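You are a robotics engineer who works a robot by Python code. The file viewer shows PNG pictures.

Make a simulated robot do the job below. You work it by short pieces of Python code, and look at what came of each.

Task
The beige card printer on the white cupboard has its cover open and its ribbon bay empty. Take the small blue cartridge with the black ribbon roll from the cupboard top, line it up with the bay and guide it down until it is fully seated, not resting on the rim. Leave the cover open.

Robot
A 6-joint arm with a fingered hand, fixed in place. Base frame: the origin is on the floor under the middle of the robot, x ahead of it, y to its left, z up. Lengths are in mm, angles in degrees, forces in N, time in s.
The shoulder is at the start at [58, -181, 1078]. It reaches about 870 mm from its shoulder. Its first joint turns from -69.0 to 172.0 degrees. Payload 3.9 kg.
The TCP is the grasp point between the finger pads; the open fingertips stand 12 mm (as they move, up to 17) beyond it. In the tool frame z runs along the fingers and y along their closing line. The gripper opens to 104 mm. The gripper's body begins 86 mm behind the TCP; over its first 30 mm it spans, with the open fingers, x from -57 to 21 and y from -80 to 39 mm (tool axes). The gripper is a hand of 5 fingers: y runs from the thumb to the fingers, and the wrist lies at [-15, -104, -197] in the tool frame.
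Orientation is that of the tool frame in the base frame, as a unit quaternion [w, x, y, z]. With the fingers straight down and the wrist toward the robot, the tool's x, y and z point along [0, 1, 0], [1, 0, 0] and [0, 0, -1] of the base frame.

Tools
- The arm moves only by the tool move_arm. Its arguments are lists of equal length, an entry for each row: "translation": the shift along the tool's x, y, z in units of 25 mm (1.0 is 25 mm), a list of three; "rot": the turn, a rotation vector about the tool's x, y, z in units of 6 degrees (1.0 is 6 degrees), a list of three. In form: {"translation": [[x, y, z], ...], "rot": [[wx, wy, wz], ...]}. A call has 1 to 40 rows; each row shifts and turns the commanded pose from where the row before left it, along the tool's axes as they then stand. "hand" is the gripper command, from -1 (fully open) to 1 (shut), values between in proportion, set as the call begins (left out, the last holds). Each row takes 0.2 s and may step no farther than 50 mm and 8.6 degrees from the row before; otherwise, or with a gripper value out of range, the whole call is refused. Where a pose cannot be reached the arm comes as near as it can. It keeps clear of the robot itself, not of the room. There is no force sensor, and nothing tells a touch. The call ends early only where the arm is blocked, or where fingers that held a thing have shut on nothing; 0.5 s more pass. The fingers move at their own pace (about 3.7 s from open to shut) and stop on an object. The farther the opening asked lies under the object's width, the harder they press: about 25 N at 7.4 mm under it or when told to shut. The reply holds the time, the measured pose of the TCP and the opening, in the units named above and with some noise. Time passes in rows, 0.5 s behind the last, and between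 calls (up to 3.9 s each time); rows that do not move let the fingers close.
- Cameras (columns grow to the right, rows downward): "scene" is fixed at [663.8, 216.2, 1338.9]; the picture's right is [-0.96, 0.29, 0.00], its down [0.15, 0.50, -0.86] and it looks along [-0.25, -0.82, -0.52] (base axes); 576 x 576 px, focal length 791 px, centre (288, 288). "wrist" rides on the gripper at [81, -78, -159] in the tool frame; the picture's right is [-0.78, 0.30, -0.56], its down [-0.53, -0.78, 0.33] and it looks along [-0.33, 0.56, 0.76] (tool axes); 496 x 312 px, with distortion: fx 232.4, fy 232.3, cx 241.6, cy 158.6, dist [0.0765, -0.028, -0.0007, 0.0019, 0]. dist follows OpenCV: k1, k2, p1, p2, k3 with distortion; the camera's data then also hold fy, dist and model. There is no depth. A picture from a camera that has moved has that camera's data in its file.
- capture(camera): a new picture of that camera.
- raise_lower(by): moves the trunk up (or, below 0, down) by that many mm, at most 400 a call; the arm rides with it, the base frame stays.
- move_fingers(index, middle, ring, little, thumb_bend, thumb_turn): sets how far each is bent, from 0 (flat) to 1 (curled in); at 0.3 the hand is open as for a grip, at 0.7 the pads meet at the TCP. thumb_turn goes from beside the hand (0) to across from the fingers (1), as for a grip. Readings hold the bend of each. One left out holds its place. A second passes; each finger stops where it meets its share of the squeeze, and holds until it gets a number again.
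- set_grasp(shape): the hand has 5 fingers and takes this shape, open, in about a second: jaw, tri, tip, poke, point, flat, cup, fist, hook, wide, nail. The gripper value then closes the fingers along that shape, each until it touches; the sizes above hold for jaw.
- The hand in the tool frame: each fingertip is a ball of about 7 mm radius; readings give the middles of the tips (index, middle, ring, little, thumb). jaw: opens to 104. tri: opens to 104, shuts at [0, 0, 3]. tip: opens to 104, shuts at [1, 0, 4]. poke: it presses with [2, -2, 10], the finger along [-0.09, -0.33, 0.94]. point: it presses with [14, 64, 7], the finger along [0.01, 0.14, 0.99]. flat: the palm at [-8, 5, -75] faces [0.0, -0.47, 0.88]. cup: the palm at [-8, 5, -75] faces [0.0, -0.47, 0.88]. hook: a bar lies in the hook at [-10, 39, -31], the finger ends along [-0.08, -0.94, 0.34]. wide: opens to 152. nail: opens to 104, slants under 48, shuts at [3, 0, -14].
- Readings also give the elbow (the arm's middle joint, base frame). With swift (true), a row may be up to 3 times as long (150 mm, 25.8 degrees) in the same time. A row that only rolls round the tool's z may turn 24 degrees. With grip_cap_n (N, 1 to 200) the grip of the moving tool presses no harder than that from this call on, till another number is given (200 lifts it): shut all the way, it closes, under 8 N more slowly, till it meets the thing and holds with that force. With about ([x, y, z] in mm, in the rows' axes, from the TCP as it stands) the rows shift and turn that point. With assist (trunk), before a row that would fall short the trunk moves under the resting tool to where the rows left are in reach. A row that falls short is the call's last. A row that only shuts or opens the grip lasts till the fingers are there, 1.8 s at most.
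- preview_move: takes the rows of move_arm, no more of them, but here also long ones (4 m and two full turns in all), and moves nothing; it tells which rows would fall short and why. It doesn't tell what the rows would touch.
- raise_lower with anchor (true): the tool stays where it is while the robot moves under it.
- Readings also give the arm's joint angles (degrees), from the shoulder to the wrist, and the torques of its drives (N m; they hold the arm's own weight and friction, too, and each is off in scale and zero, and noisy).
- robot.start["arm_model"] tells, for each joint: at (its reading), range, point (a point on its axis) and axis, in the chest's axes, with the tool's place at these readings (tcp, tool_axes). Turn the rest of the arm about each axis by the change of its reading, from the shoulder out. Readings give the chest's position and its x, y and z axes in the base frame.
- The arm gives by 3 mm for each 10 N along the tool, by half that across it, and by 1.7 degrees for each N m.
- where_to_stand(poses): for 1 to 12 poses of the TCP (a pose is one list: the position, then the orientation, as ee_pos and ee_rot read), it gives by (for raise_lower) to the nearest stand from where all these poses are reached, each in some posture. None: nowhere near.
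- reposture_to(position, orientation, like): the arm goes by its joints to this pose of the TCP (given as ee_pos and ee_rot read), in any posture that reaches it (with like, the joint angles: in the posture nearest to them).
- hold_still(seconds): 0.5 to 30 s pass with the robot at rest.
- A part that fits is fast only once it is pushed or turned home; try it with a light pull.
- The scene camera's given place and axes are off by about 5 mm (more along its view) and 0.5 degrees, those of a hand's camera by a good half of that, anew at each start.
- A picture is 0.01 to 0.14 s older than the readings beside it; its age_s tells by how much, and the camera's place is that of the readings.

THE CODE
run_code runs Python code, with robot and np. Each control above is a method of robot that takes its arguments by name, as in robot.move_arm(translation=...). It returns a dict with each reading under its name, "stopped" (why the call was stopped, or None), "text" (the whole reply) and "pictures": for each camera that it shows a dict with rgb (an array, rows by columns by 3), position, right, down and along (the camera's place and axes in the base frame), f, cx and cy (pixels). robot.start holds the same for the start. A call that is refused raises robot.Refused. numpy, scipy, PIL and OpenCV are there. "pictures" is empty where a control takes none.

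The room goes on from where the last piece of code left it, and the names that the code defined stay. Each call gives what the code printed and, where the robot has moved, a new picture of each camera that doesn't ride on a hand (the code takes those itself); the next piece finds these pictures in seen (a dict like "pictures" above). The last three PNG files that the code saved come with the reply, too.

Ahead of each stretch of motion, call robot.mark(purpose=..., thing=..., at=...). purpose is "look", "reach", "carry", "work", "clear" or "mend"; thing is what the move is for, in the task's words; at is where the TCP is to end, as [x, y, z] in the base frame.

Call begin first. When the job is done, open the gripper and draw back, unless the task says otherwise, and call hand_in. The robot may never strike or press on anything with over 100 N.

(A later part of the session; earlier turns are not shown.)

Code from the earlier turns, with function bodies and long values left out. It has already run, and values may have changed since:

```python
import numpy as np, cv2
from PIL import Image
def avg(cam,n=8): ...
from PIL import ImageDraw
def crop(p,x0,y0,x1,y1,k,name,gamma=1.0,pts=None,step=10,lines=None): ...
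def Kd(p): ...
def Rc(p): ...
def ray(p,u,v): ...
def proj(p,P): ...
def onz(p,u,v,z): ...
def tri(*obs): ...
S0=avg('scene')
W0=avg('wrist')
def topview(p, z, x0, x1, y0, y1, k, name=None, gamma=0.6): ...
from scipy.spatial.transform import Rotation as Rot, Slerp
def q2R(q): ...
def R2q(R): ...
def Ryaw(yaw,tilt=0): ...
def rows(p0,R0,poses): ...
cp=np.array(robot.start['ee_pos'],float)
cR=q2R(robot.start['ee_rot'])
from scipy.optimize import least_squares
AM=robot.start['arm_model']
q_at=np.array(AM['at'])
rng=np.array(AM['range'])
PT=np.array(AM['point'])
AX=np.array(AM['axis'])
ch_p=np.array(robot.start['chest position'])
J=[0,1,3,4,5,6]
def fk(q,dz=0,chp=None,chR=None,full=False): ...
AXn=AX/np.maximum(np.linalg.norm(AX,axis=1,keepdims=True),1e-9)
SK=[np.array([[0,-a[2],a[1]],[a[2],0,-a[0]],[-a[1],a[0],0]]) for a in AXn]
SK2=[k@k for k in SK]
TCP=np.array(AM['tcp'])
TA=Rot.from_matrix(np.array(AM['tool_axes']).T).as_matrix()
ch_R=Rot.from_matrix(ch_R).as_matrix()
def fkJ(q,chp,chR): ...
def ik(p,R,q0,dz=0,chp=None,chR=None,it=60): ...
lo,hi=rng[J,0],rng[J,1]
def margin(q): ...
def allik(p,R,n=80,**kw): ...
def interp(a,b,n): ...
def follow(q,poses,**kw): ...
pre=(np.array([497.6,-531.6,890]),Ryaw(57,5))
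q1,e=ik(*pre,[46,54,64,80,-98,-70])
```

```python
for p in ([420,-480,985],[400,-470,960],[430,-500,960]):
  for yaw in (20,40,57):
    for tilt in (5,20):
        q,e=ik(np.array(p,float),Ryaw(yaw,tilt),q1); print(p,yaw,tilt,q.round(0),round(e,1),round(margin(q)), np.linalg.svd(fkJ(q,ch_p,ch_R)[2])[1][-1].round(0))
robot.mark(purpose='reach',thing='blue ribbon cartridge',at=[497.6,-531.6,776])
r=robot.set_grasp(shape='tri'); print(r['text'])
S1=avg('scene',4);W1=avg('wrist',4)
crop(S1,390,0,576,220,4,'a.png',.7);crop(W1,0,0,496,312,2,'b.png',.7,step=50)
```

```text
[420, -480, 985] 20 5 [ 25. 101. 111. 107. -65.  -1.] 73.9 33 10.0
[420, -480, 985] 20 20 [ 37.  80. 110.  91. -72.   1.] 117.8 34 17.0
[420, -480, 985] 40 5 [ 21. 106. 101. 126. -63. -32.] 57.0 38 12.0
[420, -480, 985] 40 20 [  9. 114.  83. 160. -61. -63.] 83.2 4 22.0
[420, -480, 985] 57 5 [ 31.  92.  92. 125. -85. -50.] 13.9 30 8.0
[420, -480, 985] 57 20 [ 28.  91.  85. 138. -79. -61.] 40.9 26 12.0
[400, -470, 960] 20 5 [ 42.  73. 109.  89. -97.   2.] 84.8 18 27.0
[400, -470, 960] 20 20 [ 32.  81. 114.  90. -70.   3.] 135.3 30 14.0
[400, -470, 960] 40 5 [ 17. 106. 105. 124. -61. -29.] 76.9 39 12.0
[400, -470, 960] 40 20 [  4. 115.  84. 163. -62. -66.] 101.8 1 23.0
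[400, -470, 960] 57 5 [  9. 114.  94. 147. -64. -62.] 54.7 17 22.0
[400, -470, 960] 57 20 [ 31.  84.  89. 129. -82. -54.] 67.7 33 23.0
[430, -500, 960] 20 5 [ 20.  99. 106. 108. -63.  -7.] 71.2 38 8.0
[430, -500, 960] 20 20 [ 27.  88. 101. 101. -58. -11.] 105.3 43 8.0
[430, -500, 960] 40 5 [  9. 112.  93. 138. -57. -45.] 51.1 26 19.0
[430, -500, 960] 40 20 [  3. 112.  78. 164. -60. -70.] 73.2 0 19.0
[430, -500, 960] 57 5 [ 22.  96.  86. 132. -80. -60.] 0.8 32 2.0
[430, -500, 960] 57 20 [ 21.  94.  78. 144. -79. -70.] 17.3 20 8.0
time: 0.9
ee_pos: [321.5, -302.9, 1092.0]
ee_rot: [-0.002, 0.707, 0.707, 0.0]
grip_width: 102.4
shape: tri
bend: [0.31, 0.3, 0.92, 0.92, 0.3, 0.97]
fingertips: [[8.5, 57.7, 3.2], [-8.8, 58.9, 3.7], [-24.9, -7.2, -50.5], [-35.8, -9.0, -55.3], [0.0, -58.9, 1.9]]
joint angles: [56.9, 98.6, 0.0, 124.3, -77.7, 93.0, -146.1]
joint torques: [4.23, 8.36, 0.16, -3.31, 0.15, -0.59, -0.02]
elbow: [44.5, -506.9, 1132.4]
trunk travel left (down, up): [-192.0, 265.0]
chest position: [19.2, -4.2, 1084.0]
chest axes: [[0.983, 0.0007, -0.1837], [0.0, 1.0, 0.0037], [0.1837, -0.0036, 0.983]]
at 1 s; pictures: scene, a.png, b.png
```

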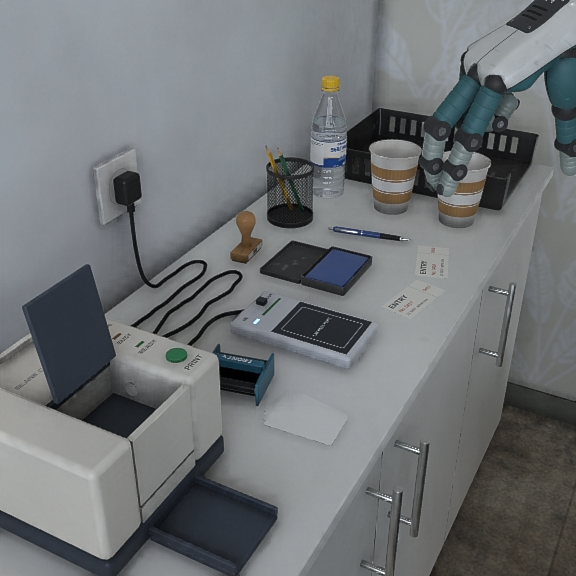

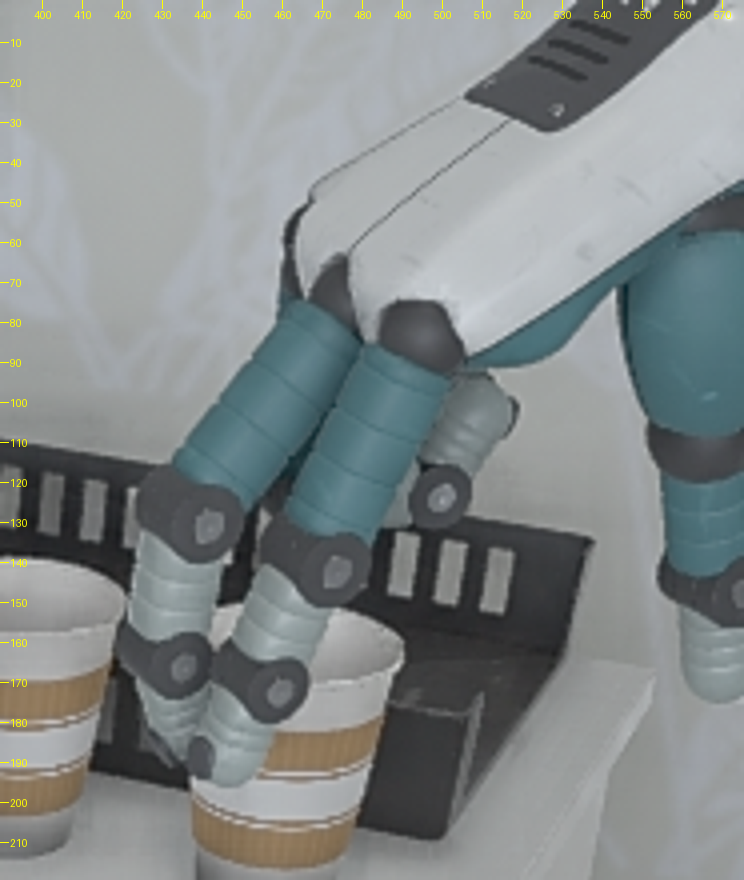

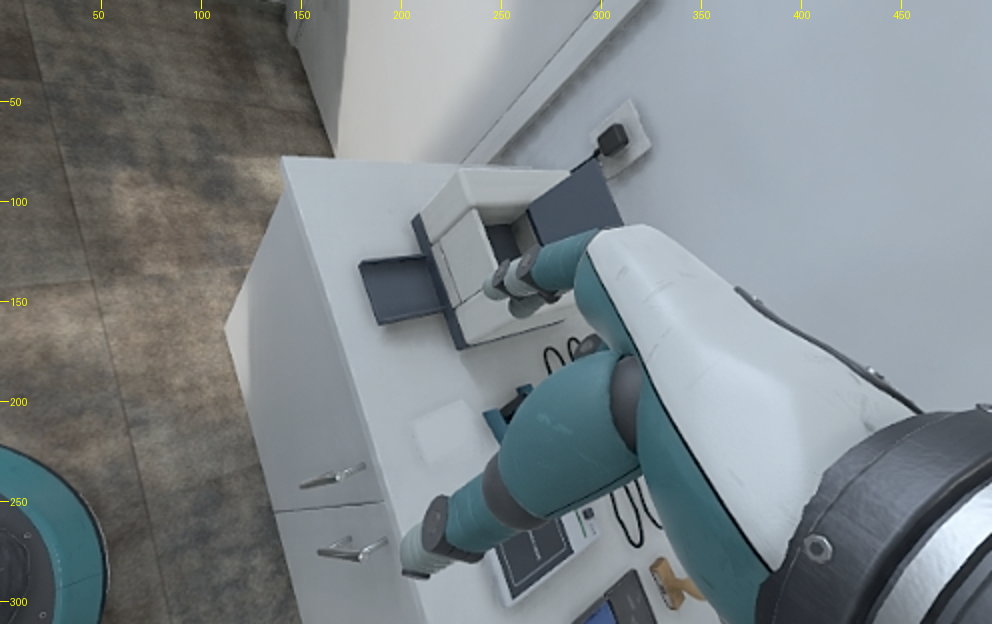

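```python
def sv(q,**kw): return np.linalg.svd(fkJ(q,kw.get('chp',ch_p),kw.get('chR',ch_R))[2])[1][-1]
for p in ([497.6,-531.6,950],[497.6,-531.6,930],[470,-530,960],[450,-540,960]):
  for yaw in (57,65):
    for tilt in (5,10):
        Q,E=follow(q1,interp(pre,(np.array(p,float),Ryaw(yaw,tilt)),6));q=Q[-1]; print(p,yaw,tilt,q.round(0),round(E[-1],1),round(margin(q)), sv(q).round(0))
tilt=5
pick=(np.array([497.6,-531.6,776]),Ryaw(57,tilt)); up=(pick[0]+[0,0,152],pick[1])
pl=(np.array([645,-380,866.]),Ryaw(-45,tilt)); over=(pl[0]+[0,0,62],pl[1])
Q,E=follow([46,54,64,80,-98,-70],interp(pick,up,4)+interp(up,over,12)+interp(over,pl,2))
for q in Q: print(q.round(0),sv(q).round(0))
```

```text
[497.6, -531.6, 950] 57 5 [  67.   57.   65.   84. -114.  -59.] 0.0 1 41.0
[497.6, -531.6, 950] 57 10 [  65.   59.   63.   90. -111.  -59.] 0.0 4 40.0
[497.6, -531.6, 950] 65 5 [  74.   53.   57.   78. -122.  -68.] 0.0 -7 36.0
[497.6, -531.6, 950] 65 10 [  74.   54.   53.   82. -120.  -69.] 0.0 -5 33.0
[497.6, -531.6, 930] 57 5 [  63.   58.   66.   85. -111.  -60.] 0.0 4 42.0
[497.6, -531.6, 930] 57 10 [  61.   60.   64.   91. -109.  -61.] 0.0 6 40.0
[497.6, -531.6, 930] 65 5 [  70.   54.   58.   79. -119.  -69.] 0.0 -4 37.0
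[497.6, -531.6, 930] 65 10 [  71.   55.   54.   84. -118.  -70.] 0.0 -3 34.0
[470, -530, 960] 57 5 [  59.   65.   73.   95. -110.  -54.] 0.0 5 41.0
[470, -530, 960] 57 10 [  56.   67.   71.  101. -107.  -56.] 0.0 8 39.0
[470, -530, 960] 65 5 [  66.   60.   66.   90. -119.  -62.] 0.0 -4 42.0
[470, -530, 960] 65 10 [  65.   61.   63.   95. -117.  -63.] 0.0 -2 40.0
[450, -540, 960] 57 5 [  53.   71.   74.  102. -107.  -55.] 0.0 8 36.0
[450, -540, 960] 57 10 [  51.   73.   72.  108. -104.  -58.] 0.0 11 33.0
[450, -540, 960] 65 5 [  62.   65.   68.   96. -118.  -62.] 0.0 -3 40.0
[450, -540, 960] 65 10 [  61.   66.   65.  100. -116.  -64.] 0.0 -1 38.0
[ 48.  57.  64.  88. -99. -69.] 42.0
[  51.   58.   66.   88. -102.  -65.] 42.0
[  56.   59.   66.   88. -106.  -62.] 42.0
[  62.   58.   66.   86. -111.  -60.] 42.0
[  56.   60.   74.   88. -102.  -49.] 44.0
[ 51.  62.  81.  87. -95. -38.] 45.0
[ 47.  62.  87.  83. -89. -27.] 45.0
[ 45.  60.  93.  75. -86. -16.] 46.0
[ 45.  57.  97.  66. -86.  -6.] 49.0
[ 46.  51.  99.  54. -90.   3.] 55.0
[ 49.  43. 100.  42. -94.   9.] 62.0
[ 52.  35. 100.  28. -98.  13.] 69.0
[  55.   28.   97.   15. -100.   16.] 78.0
[  57.   21.   93.    2. -101.   19.] 87.0
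[  60.   15.   88.   -9. -101.   24.] 97.0
[  63.   10.   82.  -19. -100.   30.] 104.0
[ 59.  10.  82. -19. -97.  31.] 104.0
[ 56.  10.  82. -19. -94.  33.] 104.0
at 1 s; pictures: none, as the robot has not moved
```

```python
robot.mark(purpose='reach',thing='blue ribbon cartridge',at=[450,-540,960])
tp,tR=np.array([450,-540,960.]),Ryaw(57,5)
try:
    r=robot.reposture_to(position=tp.tolist(),orientation=R2q(tR),like=[53,71,0,74,102,-107,-55]); print(r['text'])
    cp,cR=tp,tR
    W2=avg('wrist',6); crop(W2,0,0,496,312,2,'a.png',.7,step=50)
except robot.Refused as e: print('refused',e)
```

```text
time: 9.4
ee_pos: [449.2, -539.8, 961.4]
ee_rot: [0.012, 0.286, 0.957, 0.04]
grip_width: 102.1
shape: tri
bend: [0.31, 0.3, 0.95, 0.96, 0.3, 0.97]
fingertips: [[8.5, 57.7, 3.2], [-8.8, 58.9, 3.7], [-24.5, -7.0, -55.4], [-35.8, -8.7, -60.3], [0.9, -59.8, 1.5]]
joint angles: [51.7, 71.9, 0.0, 76.1, 103.0, -106.1, -54.2]
joint torques: [10.72, 12.24, 0.48, 2.95, -0.07, 0.39, 0.0]
elbow: [145.4, -497.6, 1017.4]
trunk travel left (down, up): [-192.0, 265.0]
chest position: [21.1, -4.7, 1084.1]
chest axes: [[0.9829, 0.0008, -0.1844], [0.0, 1.0, 0.0044], [0.1844, -0.0044, 0.9828]]
at 9 s; pictures: scene, a.png
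```

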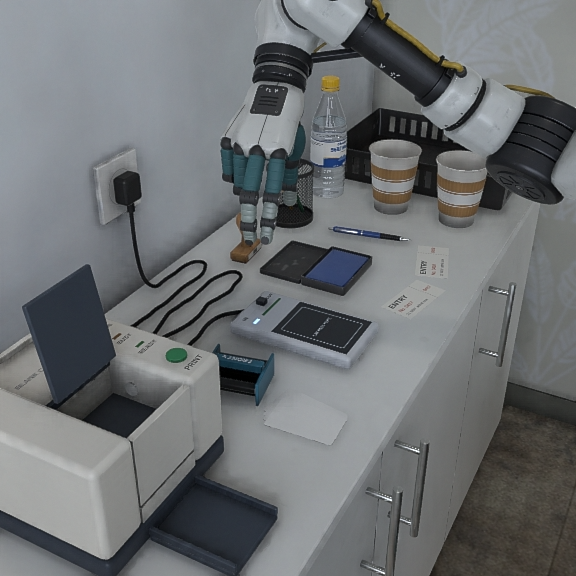

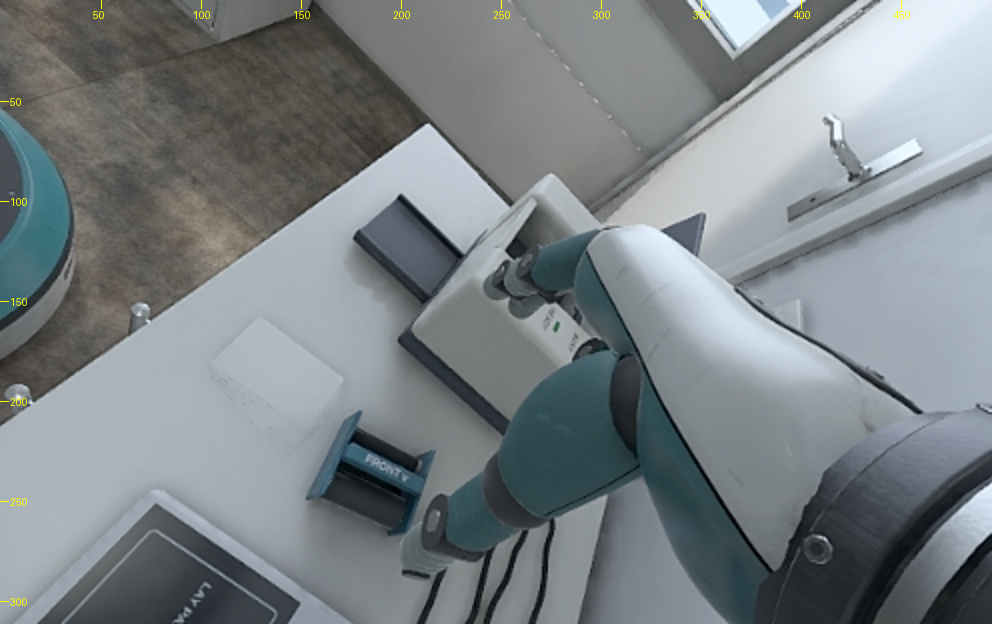

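```python
W2=avg('wrist',12)
crop(W2,140,195,230,280,12,'a.png',.6)
print(W2['position'])
```

```text
[ 332.4 -571.9 1113.2]
at 9 s; pictures: a.png
```

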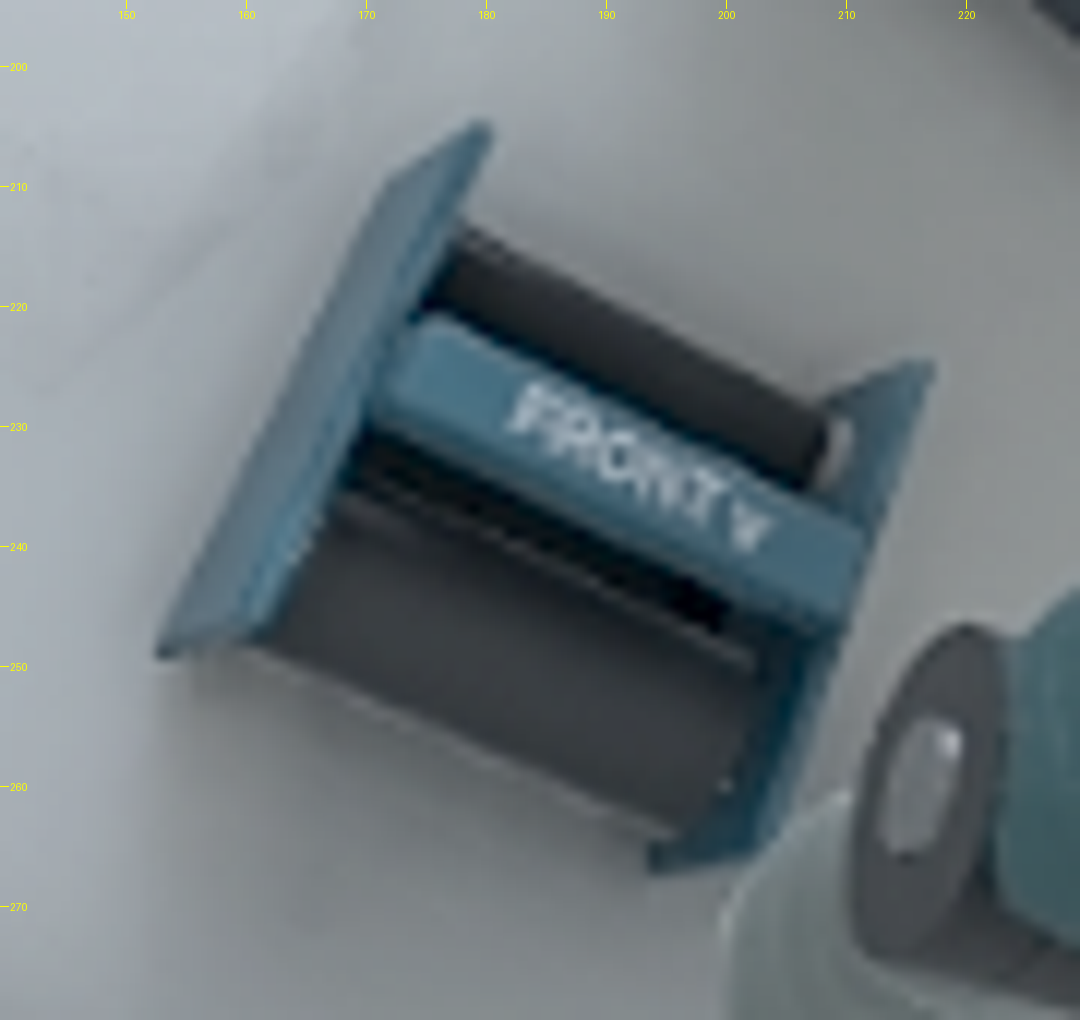

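```python
pairs={'L back top':((256.5,384),(179.7,205)),'L front top':((272.3,352.7),(160.5,247)),'L front bot':((273.5,375),(152.5,249)),'L back bot':((257.5,405),(171.5,210)),
'R front top':((218.3,343.3),(203,265)),'bar L back':((261.3,366),(176.3,220.5)),'bar L front':((263.8,361),(173,227.3)),'v':((223.7,356),(202,238.5)),'F':((250,361),(183.5,228.5))}
for k,(a,b) in pairs.items(): print(k,tri((S0,*a),(W2,*b)))
print(onz(W2,216.5,224.7,771))
print(tri((W0,247,204),(W2,179.7,205)),tri((W0,240.5,206.3),(W2,171.5,210)),tri((W0,263.5,191.5),(W2,216.5,224.7)))
crop(W2,160,50,370,225,5,'a.png',.7)
S2=avg('scene',6)
def tips(r): return np.array(r['ee_pos'])+np.array(r['fingertips'])@q2R(r['ee_rot']).T
r2=r
crop(S2,210,130,320,270,7,'b.png',.7,pts=proj(S2,tips(r)))
crop(W2,190,110,300,300,5,'c.png',.7,pts=proj(W2,tips(r)))
```

```text
L back top (array([ 484.9, -494.6,  764.6]), [1.6, 1.6])
L front top (array([ 449.8, -550.2,  763.7]), [1.9, 1.9])
L front bot (array([ 449.2, -548.6,  730.2]), [2.0, 2.0])
L back bot (array([ 484. , -494.7,  732.7]), [1.4, 1.4])
R front top (array([ 509.1, -587.6,  765.2]), [1.6, 1.6])
bar L back (array([ 473. , -518.4,  771.4]), [2.3, 2.3])
bar L front (array([ 467.2, -527.4,  771.1]), [2.1, 2.1])
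v (array([ 510.6, -550.9,  771.4]), [1.7, 1.7])
F (array([ 482.9, -531.7,  771.4]), [1.8, 1.8])
[ 542.3 -535.   771. ]
(array([ 489.4, -494.4,  762.1]), [1.7, 1.7]) (array([ 488.3, -494.6,  731.7]), [2.4, 2.4]) (array([ 550.8, -533.6,  759.4]), [1.2, 1.2])
at 9 s; pictures: a.png, b.png, c.png
```

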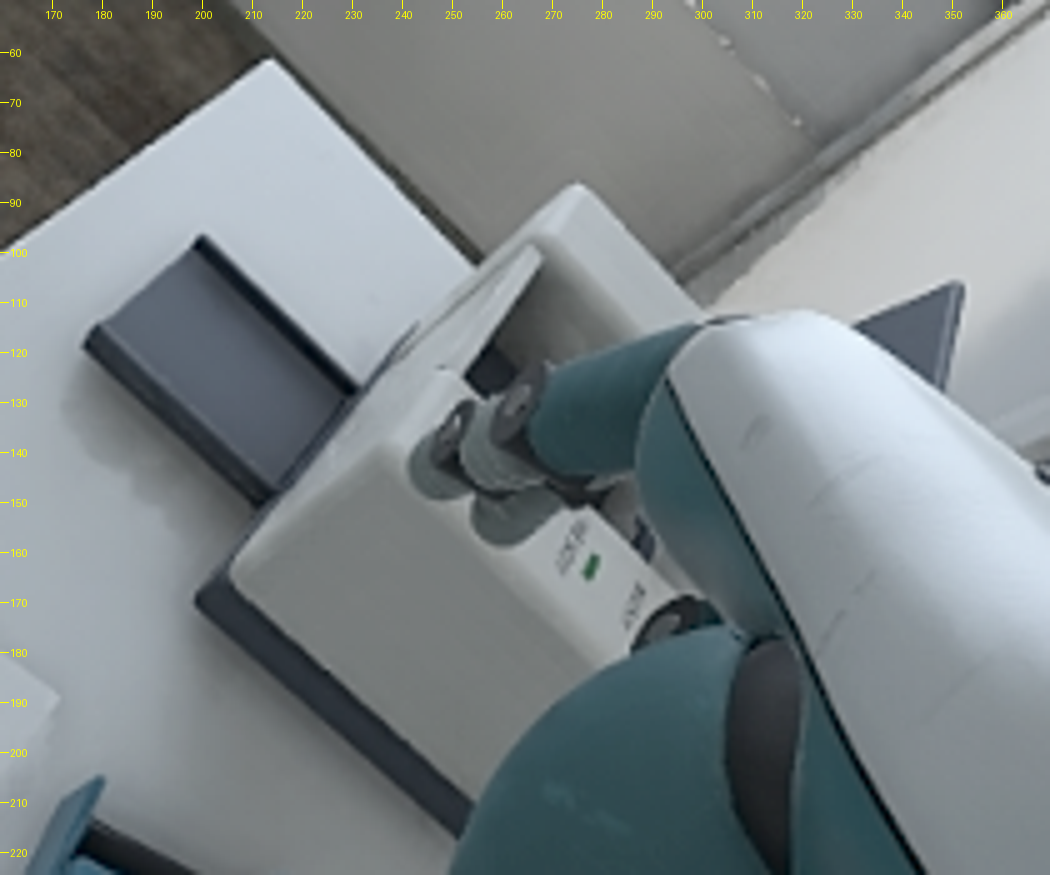

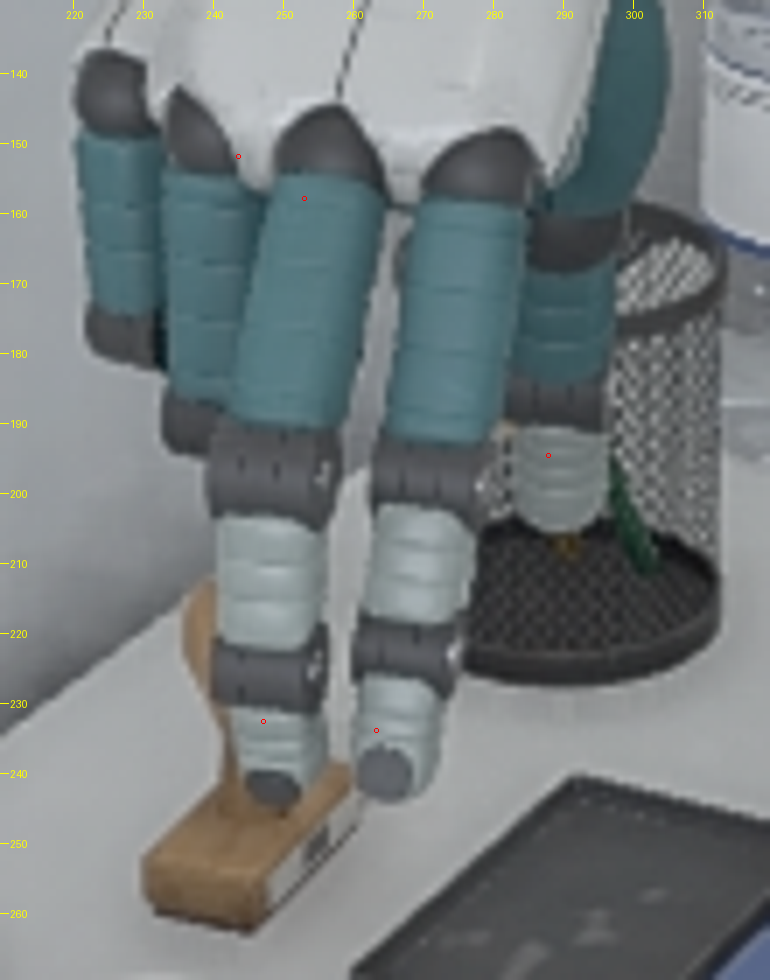

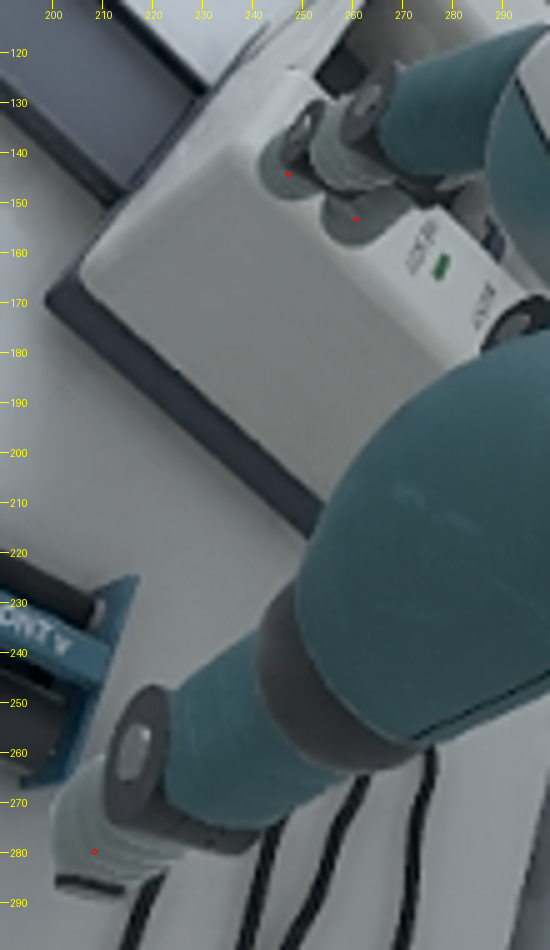

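```python
PIC={'S':S0,'W0':W0,'W2':W2}
OBS={
'Lbt':{'S':(256.5,384),'W2':(179.7,205),'W0':(247,204.3)},
'Lft':{'S':(272.3,352.7),'W2':(160.5,247)},
'Lfb':{'S':(273.5,375),'W2':(152.5,249)},
'Lbb':{'S':(257.8,405.3),'W2':(171.5,210),'W0':(240.5,206.3)},
'Rft':{'S':(218.3,343.3),'W2':(203,265)},
'Rbt':{'W0':(263.5,191.5),'W2':(216.5,224.7)},
'barLb':{'S':(261.3,366),'W2':(176.3,220.5)},'barLf':{'S':(263.8,361),'W2':(173,227.3)},
'v':{'S':(223.7,356),'W2':(202,238.5)},'F':{'S':(250,361),'W2':(183.5,228.5)},
'tray+':{'S':(236,576),'W0':(178.5,132),'W2':(198.5,98)},
'tray-':{'S':(277,517),'W0':(188.3,161.7),'W2':(175.8,118.5)},
'fronttop+':{'S':(132,440.5),'W0':(236,103.5),'W2':(265,98.5)},
'slit+':{'S':(140.5,506.5),'W0':(219,119.5)},'slit-':{'S':(193,450),'W0':(229.5,150.5)},
'covertop+':{'S':(25,307),'W0':(297,78),'W2':(350.5,105.7)},
'base-':{'S':(223,451),'W0':(227.5,174),'W2':(198.5,169.5)},
'ready':{'S':(139.2,343.3),'W2':(277.7,163)},
'cupcorner':{'W0':(139.5,77.3),'W2':(213.7,60.7)},
}
PIC['S1']=S1
r1={'ee_pos':[321.5,-302.9,1092.0],'ee_rot':[-0.002,0.707,0.707,0.0],'fingertips':[[8.5,57.7,3.2],[-8.8,58.9,3.7],[0,0,0],[0,0,0],[0,-58.9,1.9]]}
t1,t2=tips(r1),tips(r2)
KN=[('S',t2[0],(265.3,237.5)),('S',t2[1],(249.5,237)),('S',t2[4],(289.5,199)),('S',t1[0],(448.5,187)),('S',t1[4],(570,165)),
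('W2',t2[0],(248.2,142.1)),('W2',t2[1],(260.7,151.8)),('W2',t2[4],(210.7,278))]
def corr(p,c):
    q=dict(p);R=Rc(p);R=Rot.from_matrix(R).as_matrix();q['position']=np.array(p['position'])+R@c[:3];R=R@Rot.from_rotvec(np.radians(c[3:])).as_matrix()
    q['right'],q['down'],q['along']=R.T;return q
def BA(verbose=True):
    global cS,cW,PX,CAM
    names=list(OBS);X0=np.array([tri(*[(PIC[c],*uv) for c,uv in OBS[n].items()])[0] for n in names])
    wn=[k for k in PIC if k[0]=='W'];nw=len(wn)
    def cams(x):
        C={'S':corr(PIC['S'],x[:6])}
        for i,k in enumerate(wn): C[k]=corr(PIC[k],x[6:12]+x[12+6*i:18+6*i])
        return C
    def f(x):
        C=cams(x);X=x[12+6*nw:].reshape(-1,3);res=[x[:6]/[4,4,7,.4,.4,.4],x[6:12]/[2.5,2.5,3.5,.3,.3,.3],x[12:12+6*nw]/np.tile([.3,.3,.3,.06,.06,.06],nw)]
        for c in C:
            idx=[i for i,n in enumerate(names) if c in OBS[n]]
            if idx: res.append((proj(C[c],X[idx])-np.array([OBS[names[i]][c] for i in idx])).ravel()/.6)
        for c,P,uv in KN: res.append((proj(C[c],P)[0]-uv)/1.0)
        return np.concatenate(res)
    s=least_squares(f,np.r_[np.zeros(12+6*nw),X0.ravel()],loss='soft_l1',f_scale=1.5,x_scale='jac',max_nfev=30)
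    cS,cW=s.x[:6],s.x[6:12];CAM=cams(s.x);PX=dict(zip(names,s.x[12+6*nw:].reshape(-1,3)))
    print('cS',np.round(cS,2).tolist(),'cW',np.round(cW,2).tolist())
    if verbose:
        for n in names: print(n,PX[n],{c:(proj(CAM[c],PX[n])[0]-uv).round(1).tolist() for c,uv in OBS[n].items()})
        for c,P,uv in KN: print(c,proj(CAM[c],P)[0]-uv)
BA()
```

```text
cS [-5.77, -1.85, -1.8, 0.14, 0.19, 0.04] cW [-1.54, -0.1, -1.66, -0.42, 0.33, 0.17]
Lbt [ 485.1 -497.8  766.4] {'S': [0.1, 0.1], 'W2': [0.0, 0.0], 'W0': [0.4, -0.1]}
Lft [ 449.8 -553.1  766. ] {'S': [0.0, 0.0], 'W2': [0.0, 0.0]}
Lfb [ 449.2 -551.5  732.6] {'S': [-0.2, -0.0], 'W2': [-0.2, -0.1]}
Lbb [ 484.4 -497.8  734.4] {'S': [-0.0, -0.0], 'W2': [0.1, -0.1], 'W0': [-0.1, 0.3]}
Rft [ 509.2 -591.   767. ] {'S': [0.2, 0.1], 'W2': [0.3, 0.1]}
Rbt [ 546.3 -536.8  763.1] {'W0': [0.1, -0.2], 'W2': [-0.1, 0.0]}
barLb [ 473.1 -521.5  773.4] {'S': [-0.3, -0.1], 'W2': [-0.4, -0.1]}
barLf [ 467.3 -530.4  773.2] {'S': [-0.2, -0.1], 'W2': [-0.2, -0.1]}
v [ 510.8 -554.3  773.2] {'S': [0.1, 0.1], 'W2': [0.2, 0.1]}
F [ 483.1 -534.9  773.4] {'S': [0.0, 0.0], 'W2': [0.0, 0.0]}
tray+ [ 570.5 -260.6  742.5] {'S': [-0.2, -0.1], 'W0': [-0.1, -0.6], 'W2': [-1.2, 0.1]}
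tray- [ 513.9 -319.1  739.8] {'S': [-0.1, 0.1], 'W0': [0.4, 0.4], 'W2': [-0.1, -0.3]}
fronttop+ [ 643.2 -329.6  865.9] {'S': [0.0, 0.1], 'W0': [-0.2, 0.9], 'W2': [0.8, -0.2]}
slit+ [ 643.5 -328.5  785.7] {'S': [0.0, 0.0], 'W0': [0.0, -0.0]}
slit- [ 581.3 -390.2  784.5] {'S': [0.1, 0.1], 'W0': [0.3, -0.1]}
covertop+ [ 714.5 -403.7  973.7] {'S': [-0.1, 0.1], 'W0': [-0.4, 1.2], 'W2': [0.5, -0.3]}
base- [ 543.5 -427.4  740.1] {'S': [-0.2, 0.0], 'W0': [0.2, 0.4], 'W2': [-0.2, -0.3]}
ready [ 616.4 -467.5  872.2] {'S': [0.1, 0.1], 'W2': [0.3, 0.1]}
cupcorner [ 650.4 -117.   729.8] {'W0': [0.2, -0.3], 'W2': [-0.4, 0.1]}
S [1.  0.1]
S [ 0.6 -0.6]
S [ 0.7 -0.7]
S [-0.9  0.1]
S [-0.  -0.6]
W2 [-0.7  1.2]
W2 [0.2 0.4]
W2 [-0.5 -0.9]
at 9 s; pictures: none, as the robot has not moved
```

```python
C0=np.array([497.2,-544.4,0]);ya=np.radians(57.5);eb=np.array([np.cos(ya),np.sin(ya),0]);ew=np.array([np.sin(ya),-np.cos(ya),0])
def section(L,name):
    k=14;im=Image.new('RGB',(80*k,60*k),'white');d=ImageDraw.Draw(im)
    T=lambda b,z:((b+40)*k,(785-z)*k)
    for b in range(-40,41,5): d.line([T(b,725),T(b,785)],fill=(225,225,225));d.text(T(b,784),str(b),fill=0)
    for z in range(725,786,5): d.line([T(-40,z),T(40,z)],fill=(225,225,225));d.text(T(-40,z),str(z),fill=0)
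    for c,uv,nm,col in L:
        a,b=onz(CAM[c],*uv,785),onz(CAM[c],*uv,725);m=onz(CAM[c],*uv,745+np.random.rand()*25)
        d.line([T((a-C0)@eb,785),T((b-C0)@eb,725)],fill=col,width=2);d.text(T((m-C0)@eb,m[2]),c+nm,fill=col)
    d.rectangle([T(-33,766.3),T(33,733.4)],outline='teal');im.save(name)
SEC=[('S',(243,355.7),'front roll top','red'),('S',(243,357.7),'bar front top','blue'),('S',(255,365.2),'bar back top','blue'),('S',(240,369.7),'bar bot','blue'),('S',(240,380),'small top','green'),('S',(240,386),'line','gray'),('S',(240,390.2),'line2','gray'),('S',(240,392.7),'small bot','green'),
('W2',(178,255.7),'front roll f','red'),('W2',(185,242),'front roll b','red'),('W2',(193,220.3),'small b','green'),('W2',(193,228.7),'bar b','blue'),('W2',(185,237),'bar f bot','blue')]
section(SEC,'a.png')
```

```text
at 9 s; pictures: a.png
```

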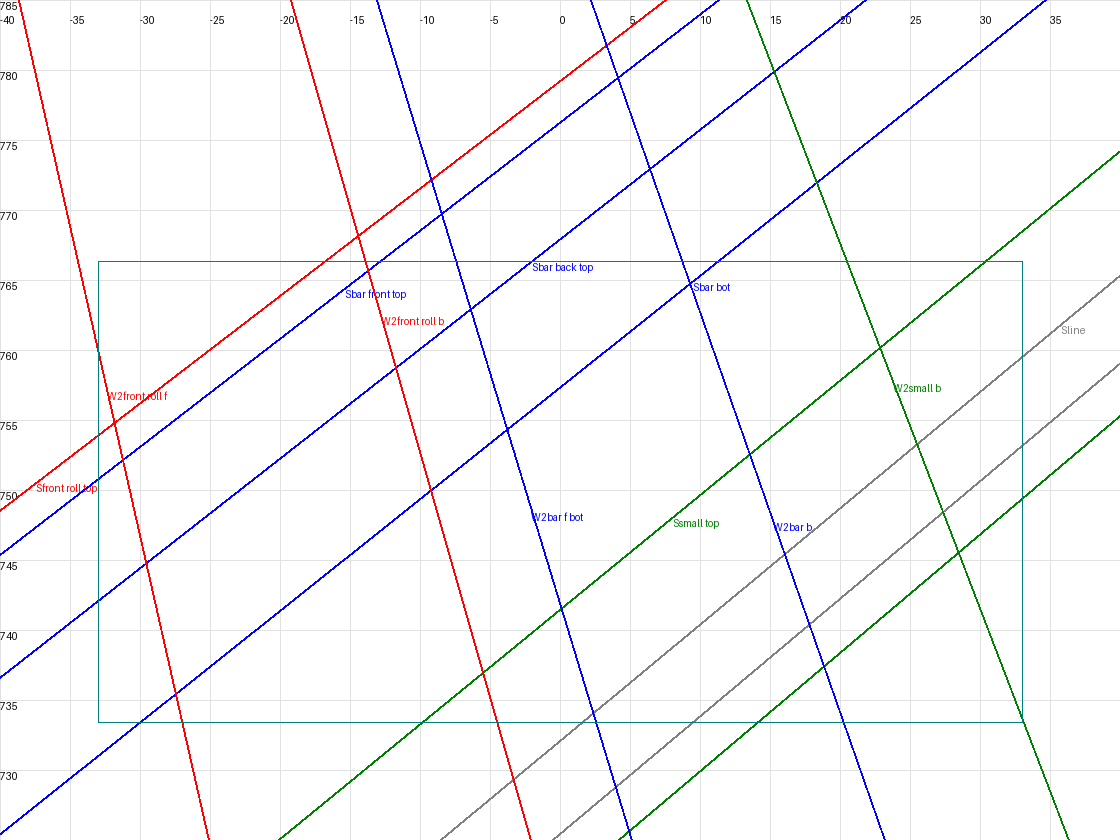

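```python
def ease(n):
    t=np.linspace(0,1,n+1)[1:]; return .5-.5*np.cos(np.pi*t)
def line(p,R,n):
    s=Slerp([0,1],Rot.from_matrix([cR,R])); return [(cp+(np.array(p,float)-cp)*t,s(min(t,1)).as_matrix()) for t in ease(n)]
def go(poses,**kw):
    global cp,cR
    r=robot.move_arm(**rows(cp,cR,poses),**kw); cp,cR=np.array(poses[-1][0],float),poses[-1][1]
    print(r['text']); print('stopped',r['stopped'],'err',np.array(r['ee_pos'])-cp,np.degrees(Rot.from_matrix(q2R(r['ee_rot'])@cR.T).as_rotvec()))
    return r
P=line([497.4,-544.2,812],Ryaw(57.5,5),13)
pv=robot.preview_move(**rows(cp,cR,P))['text'];print(pv)
if 'fall short:' not in pv or 'none' in pv.split('\n')[0]:
    robot.mark(purpose='reach',thing='blue ribbon cartridge',at=[497.4,-544.2,774])
    r3=go(P,hand=0.46)
    W3=avg('wrist',10);S3=avg('scene',6)
    crop(W3,130,140,300,290,7,'a.png',.6,pts=proj(corr(W3,cW),tips(r3)));crop(S3,180,220,320,420,5,'b.png',.6,pts=proj(CAM['S'],tips(r3)))
    crop(W3,0,0,496,312,2,'c.png',.7,step=50)
```

```text
every row is in reach
fingertips at the last pose, as now bent (base frame): [[522.0, -491.0, 814.0], [537.0, -499.0, 813.0], [512.0, -568.0, 866.0], [521.0, -575.0, 872.0], [465.0, -594.0, 805.0]]
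time: 12.2
ee_pos: [498.0, -543.8, 812.8]
ee_rot: [0.011, 0.281, 0.959, 0.041]
grip_width: 27.0
shape: tri
bend: [0.59, 0.59, 0.95, 0.96, 0.6, 1.0]
fingertips: [[9.0, 19.8, 3.9], [-9.2, 21.1, 3.5], [-25.0, -7.8, -55.6], [-36.5, -8.1, -61.6], [0.9, -22.3, 3.3]]
joint angles: [49.8, 56.9, 0.0, 61.2, 86.0, -100.5, -71.0]
joint torques: [12.76, 12.87, 0.1, 4.99, 0.06, 0.35, -0.03]
elbow: [194.8, -459.1, 956.4]
joints allow a turn about the tool's z of: [40.0, -10.0]
trunk travel left (down, up): [-192.0, 265.0]
chest position: [20.5, -5.5, 1085.4]
chest axes: [[0.9828, 0.0008, -0.1849], [0.0, 1.0, 0.0044], [0.1849, -0.0043, 0.9827]]
stopped None err [0.6 0.4 0.8] [-0.1  0.2 -0.2]
at 12 s; pictures: scene, a.png, b.png, c.png
```

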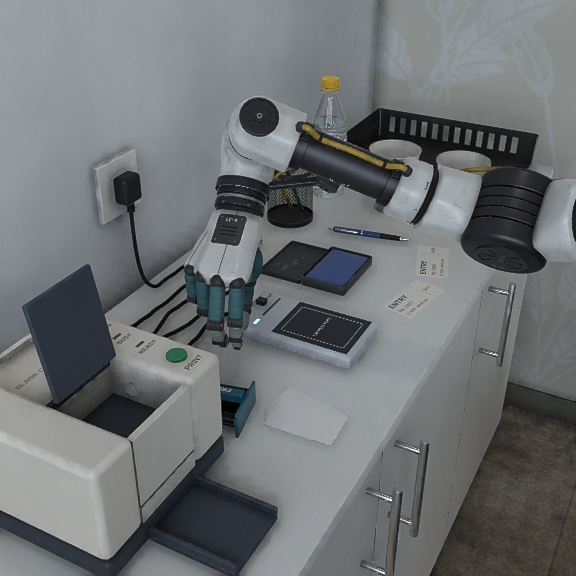

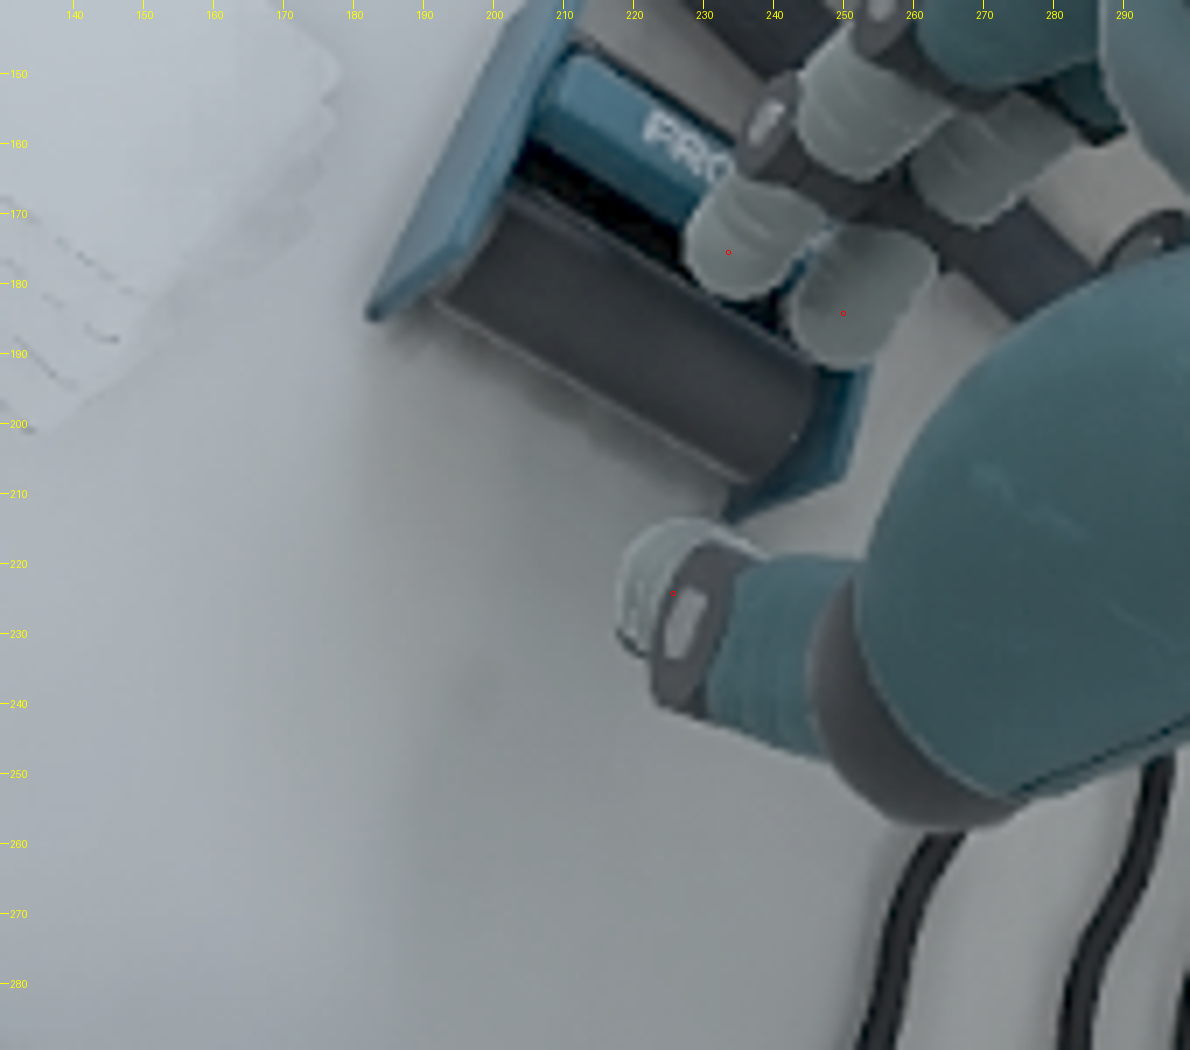

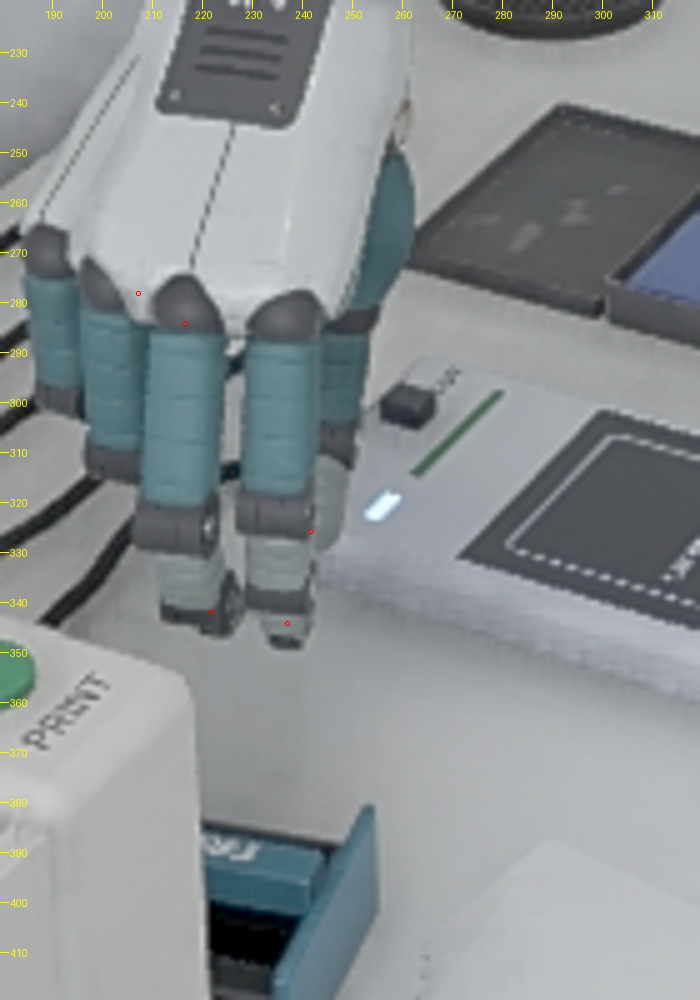

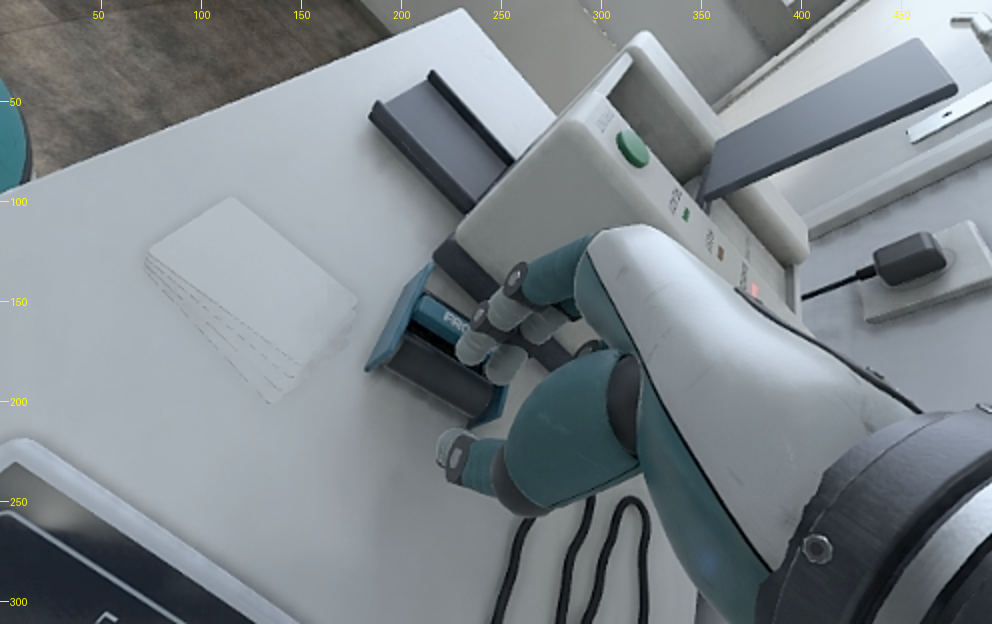

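```python
W3=avg('wrist',10);S3=avg('scene',8)
crop(W3,170,115,275,225,10,'a.png',.6);crop(S3,205,365,275,450,12,'b.png',.6)
d=np.abs(S3['rgb'].astype(int)-S0['rgb']).max(2);Image.fromarray(np.clip(d*5,0,255).astype(np.uint8)).resize((864,864)).save('c.png')
```

```text
at 12 s; pictures: a.png, b.png, c.png
```

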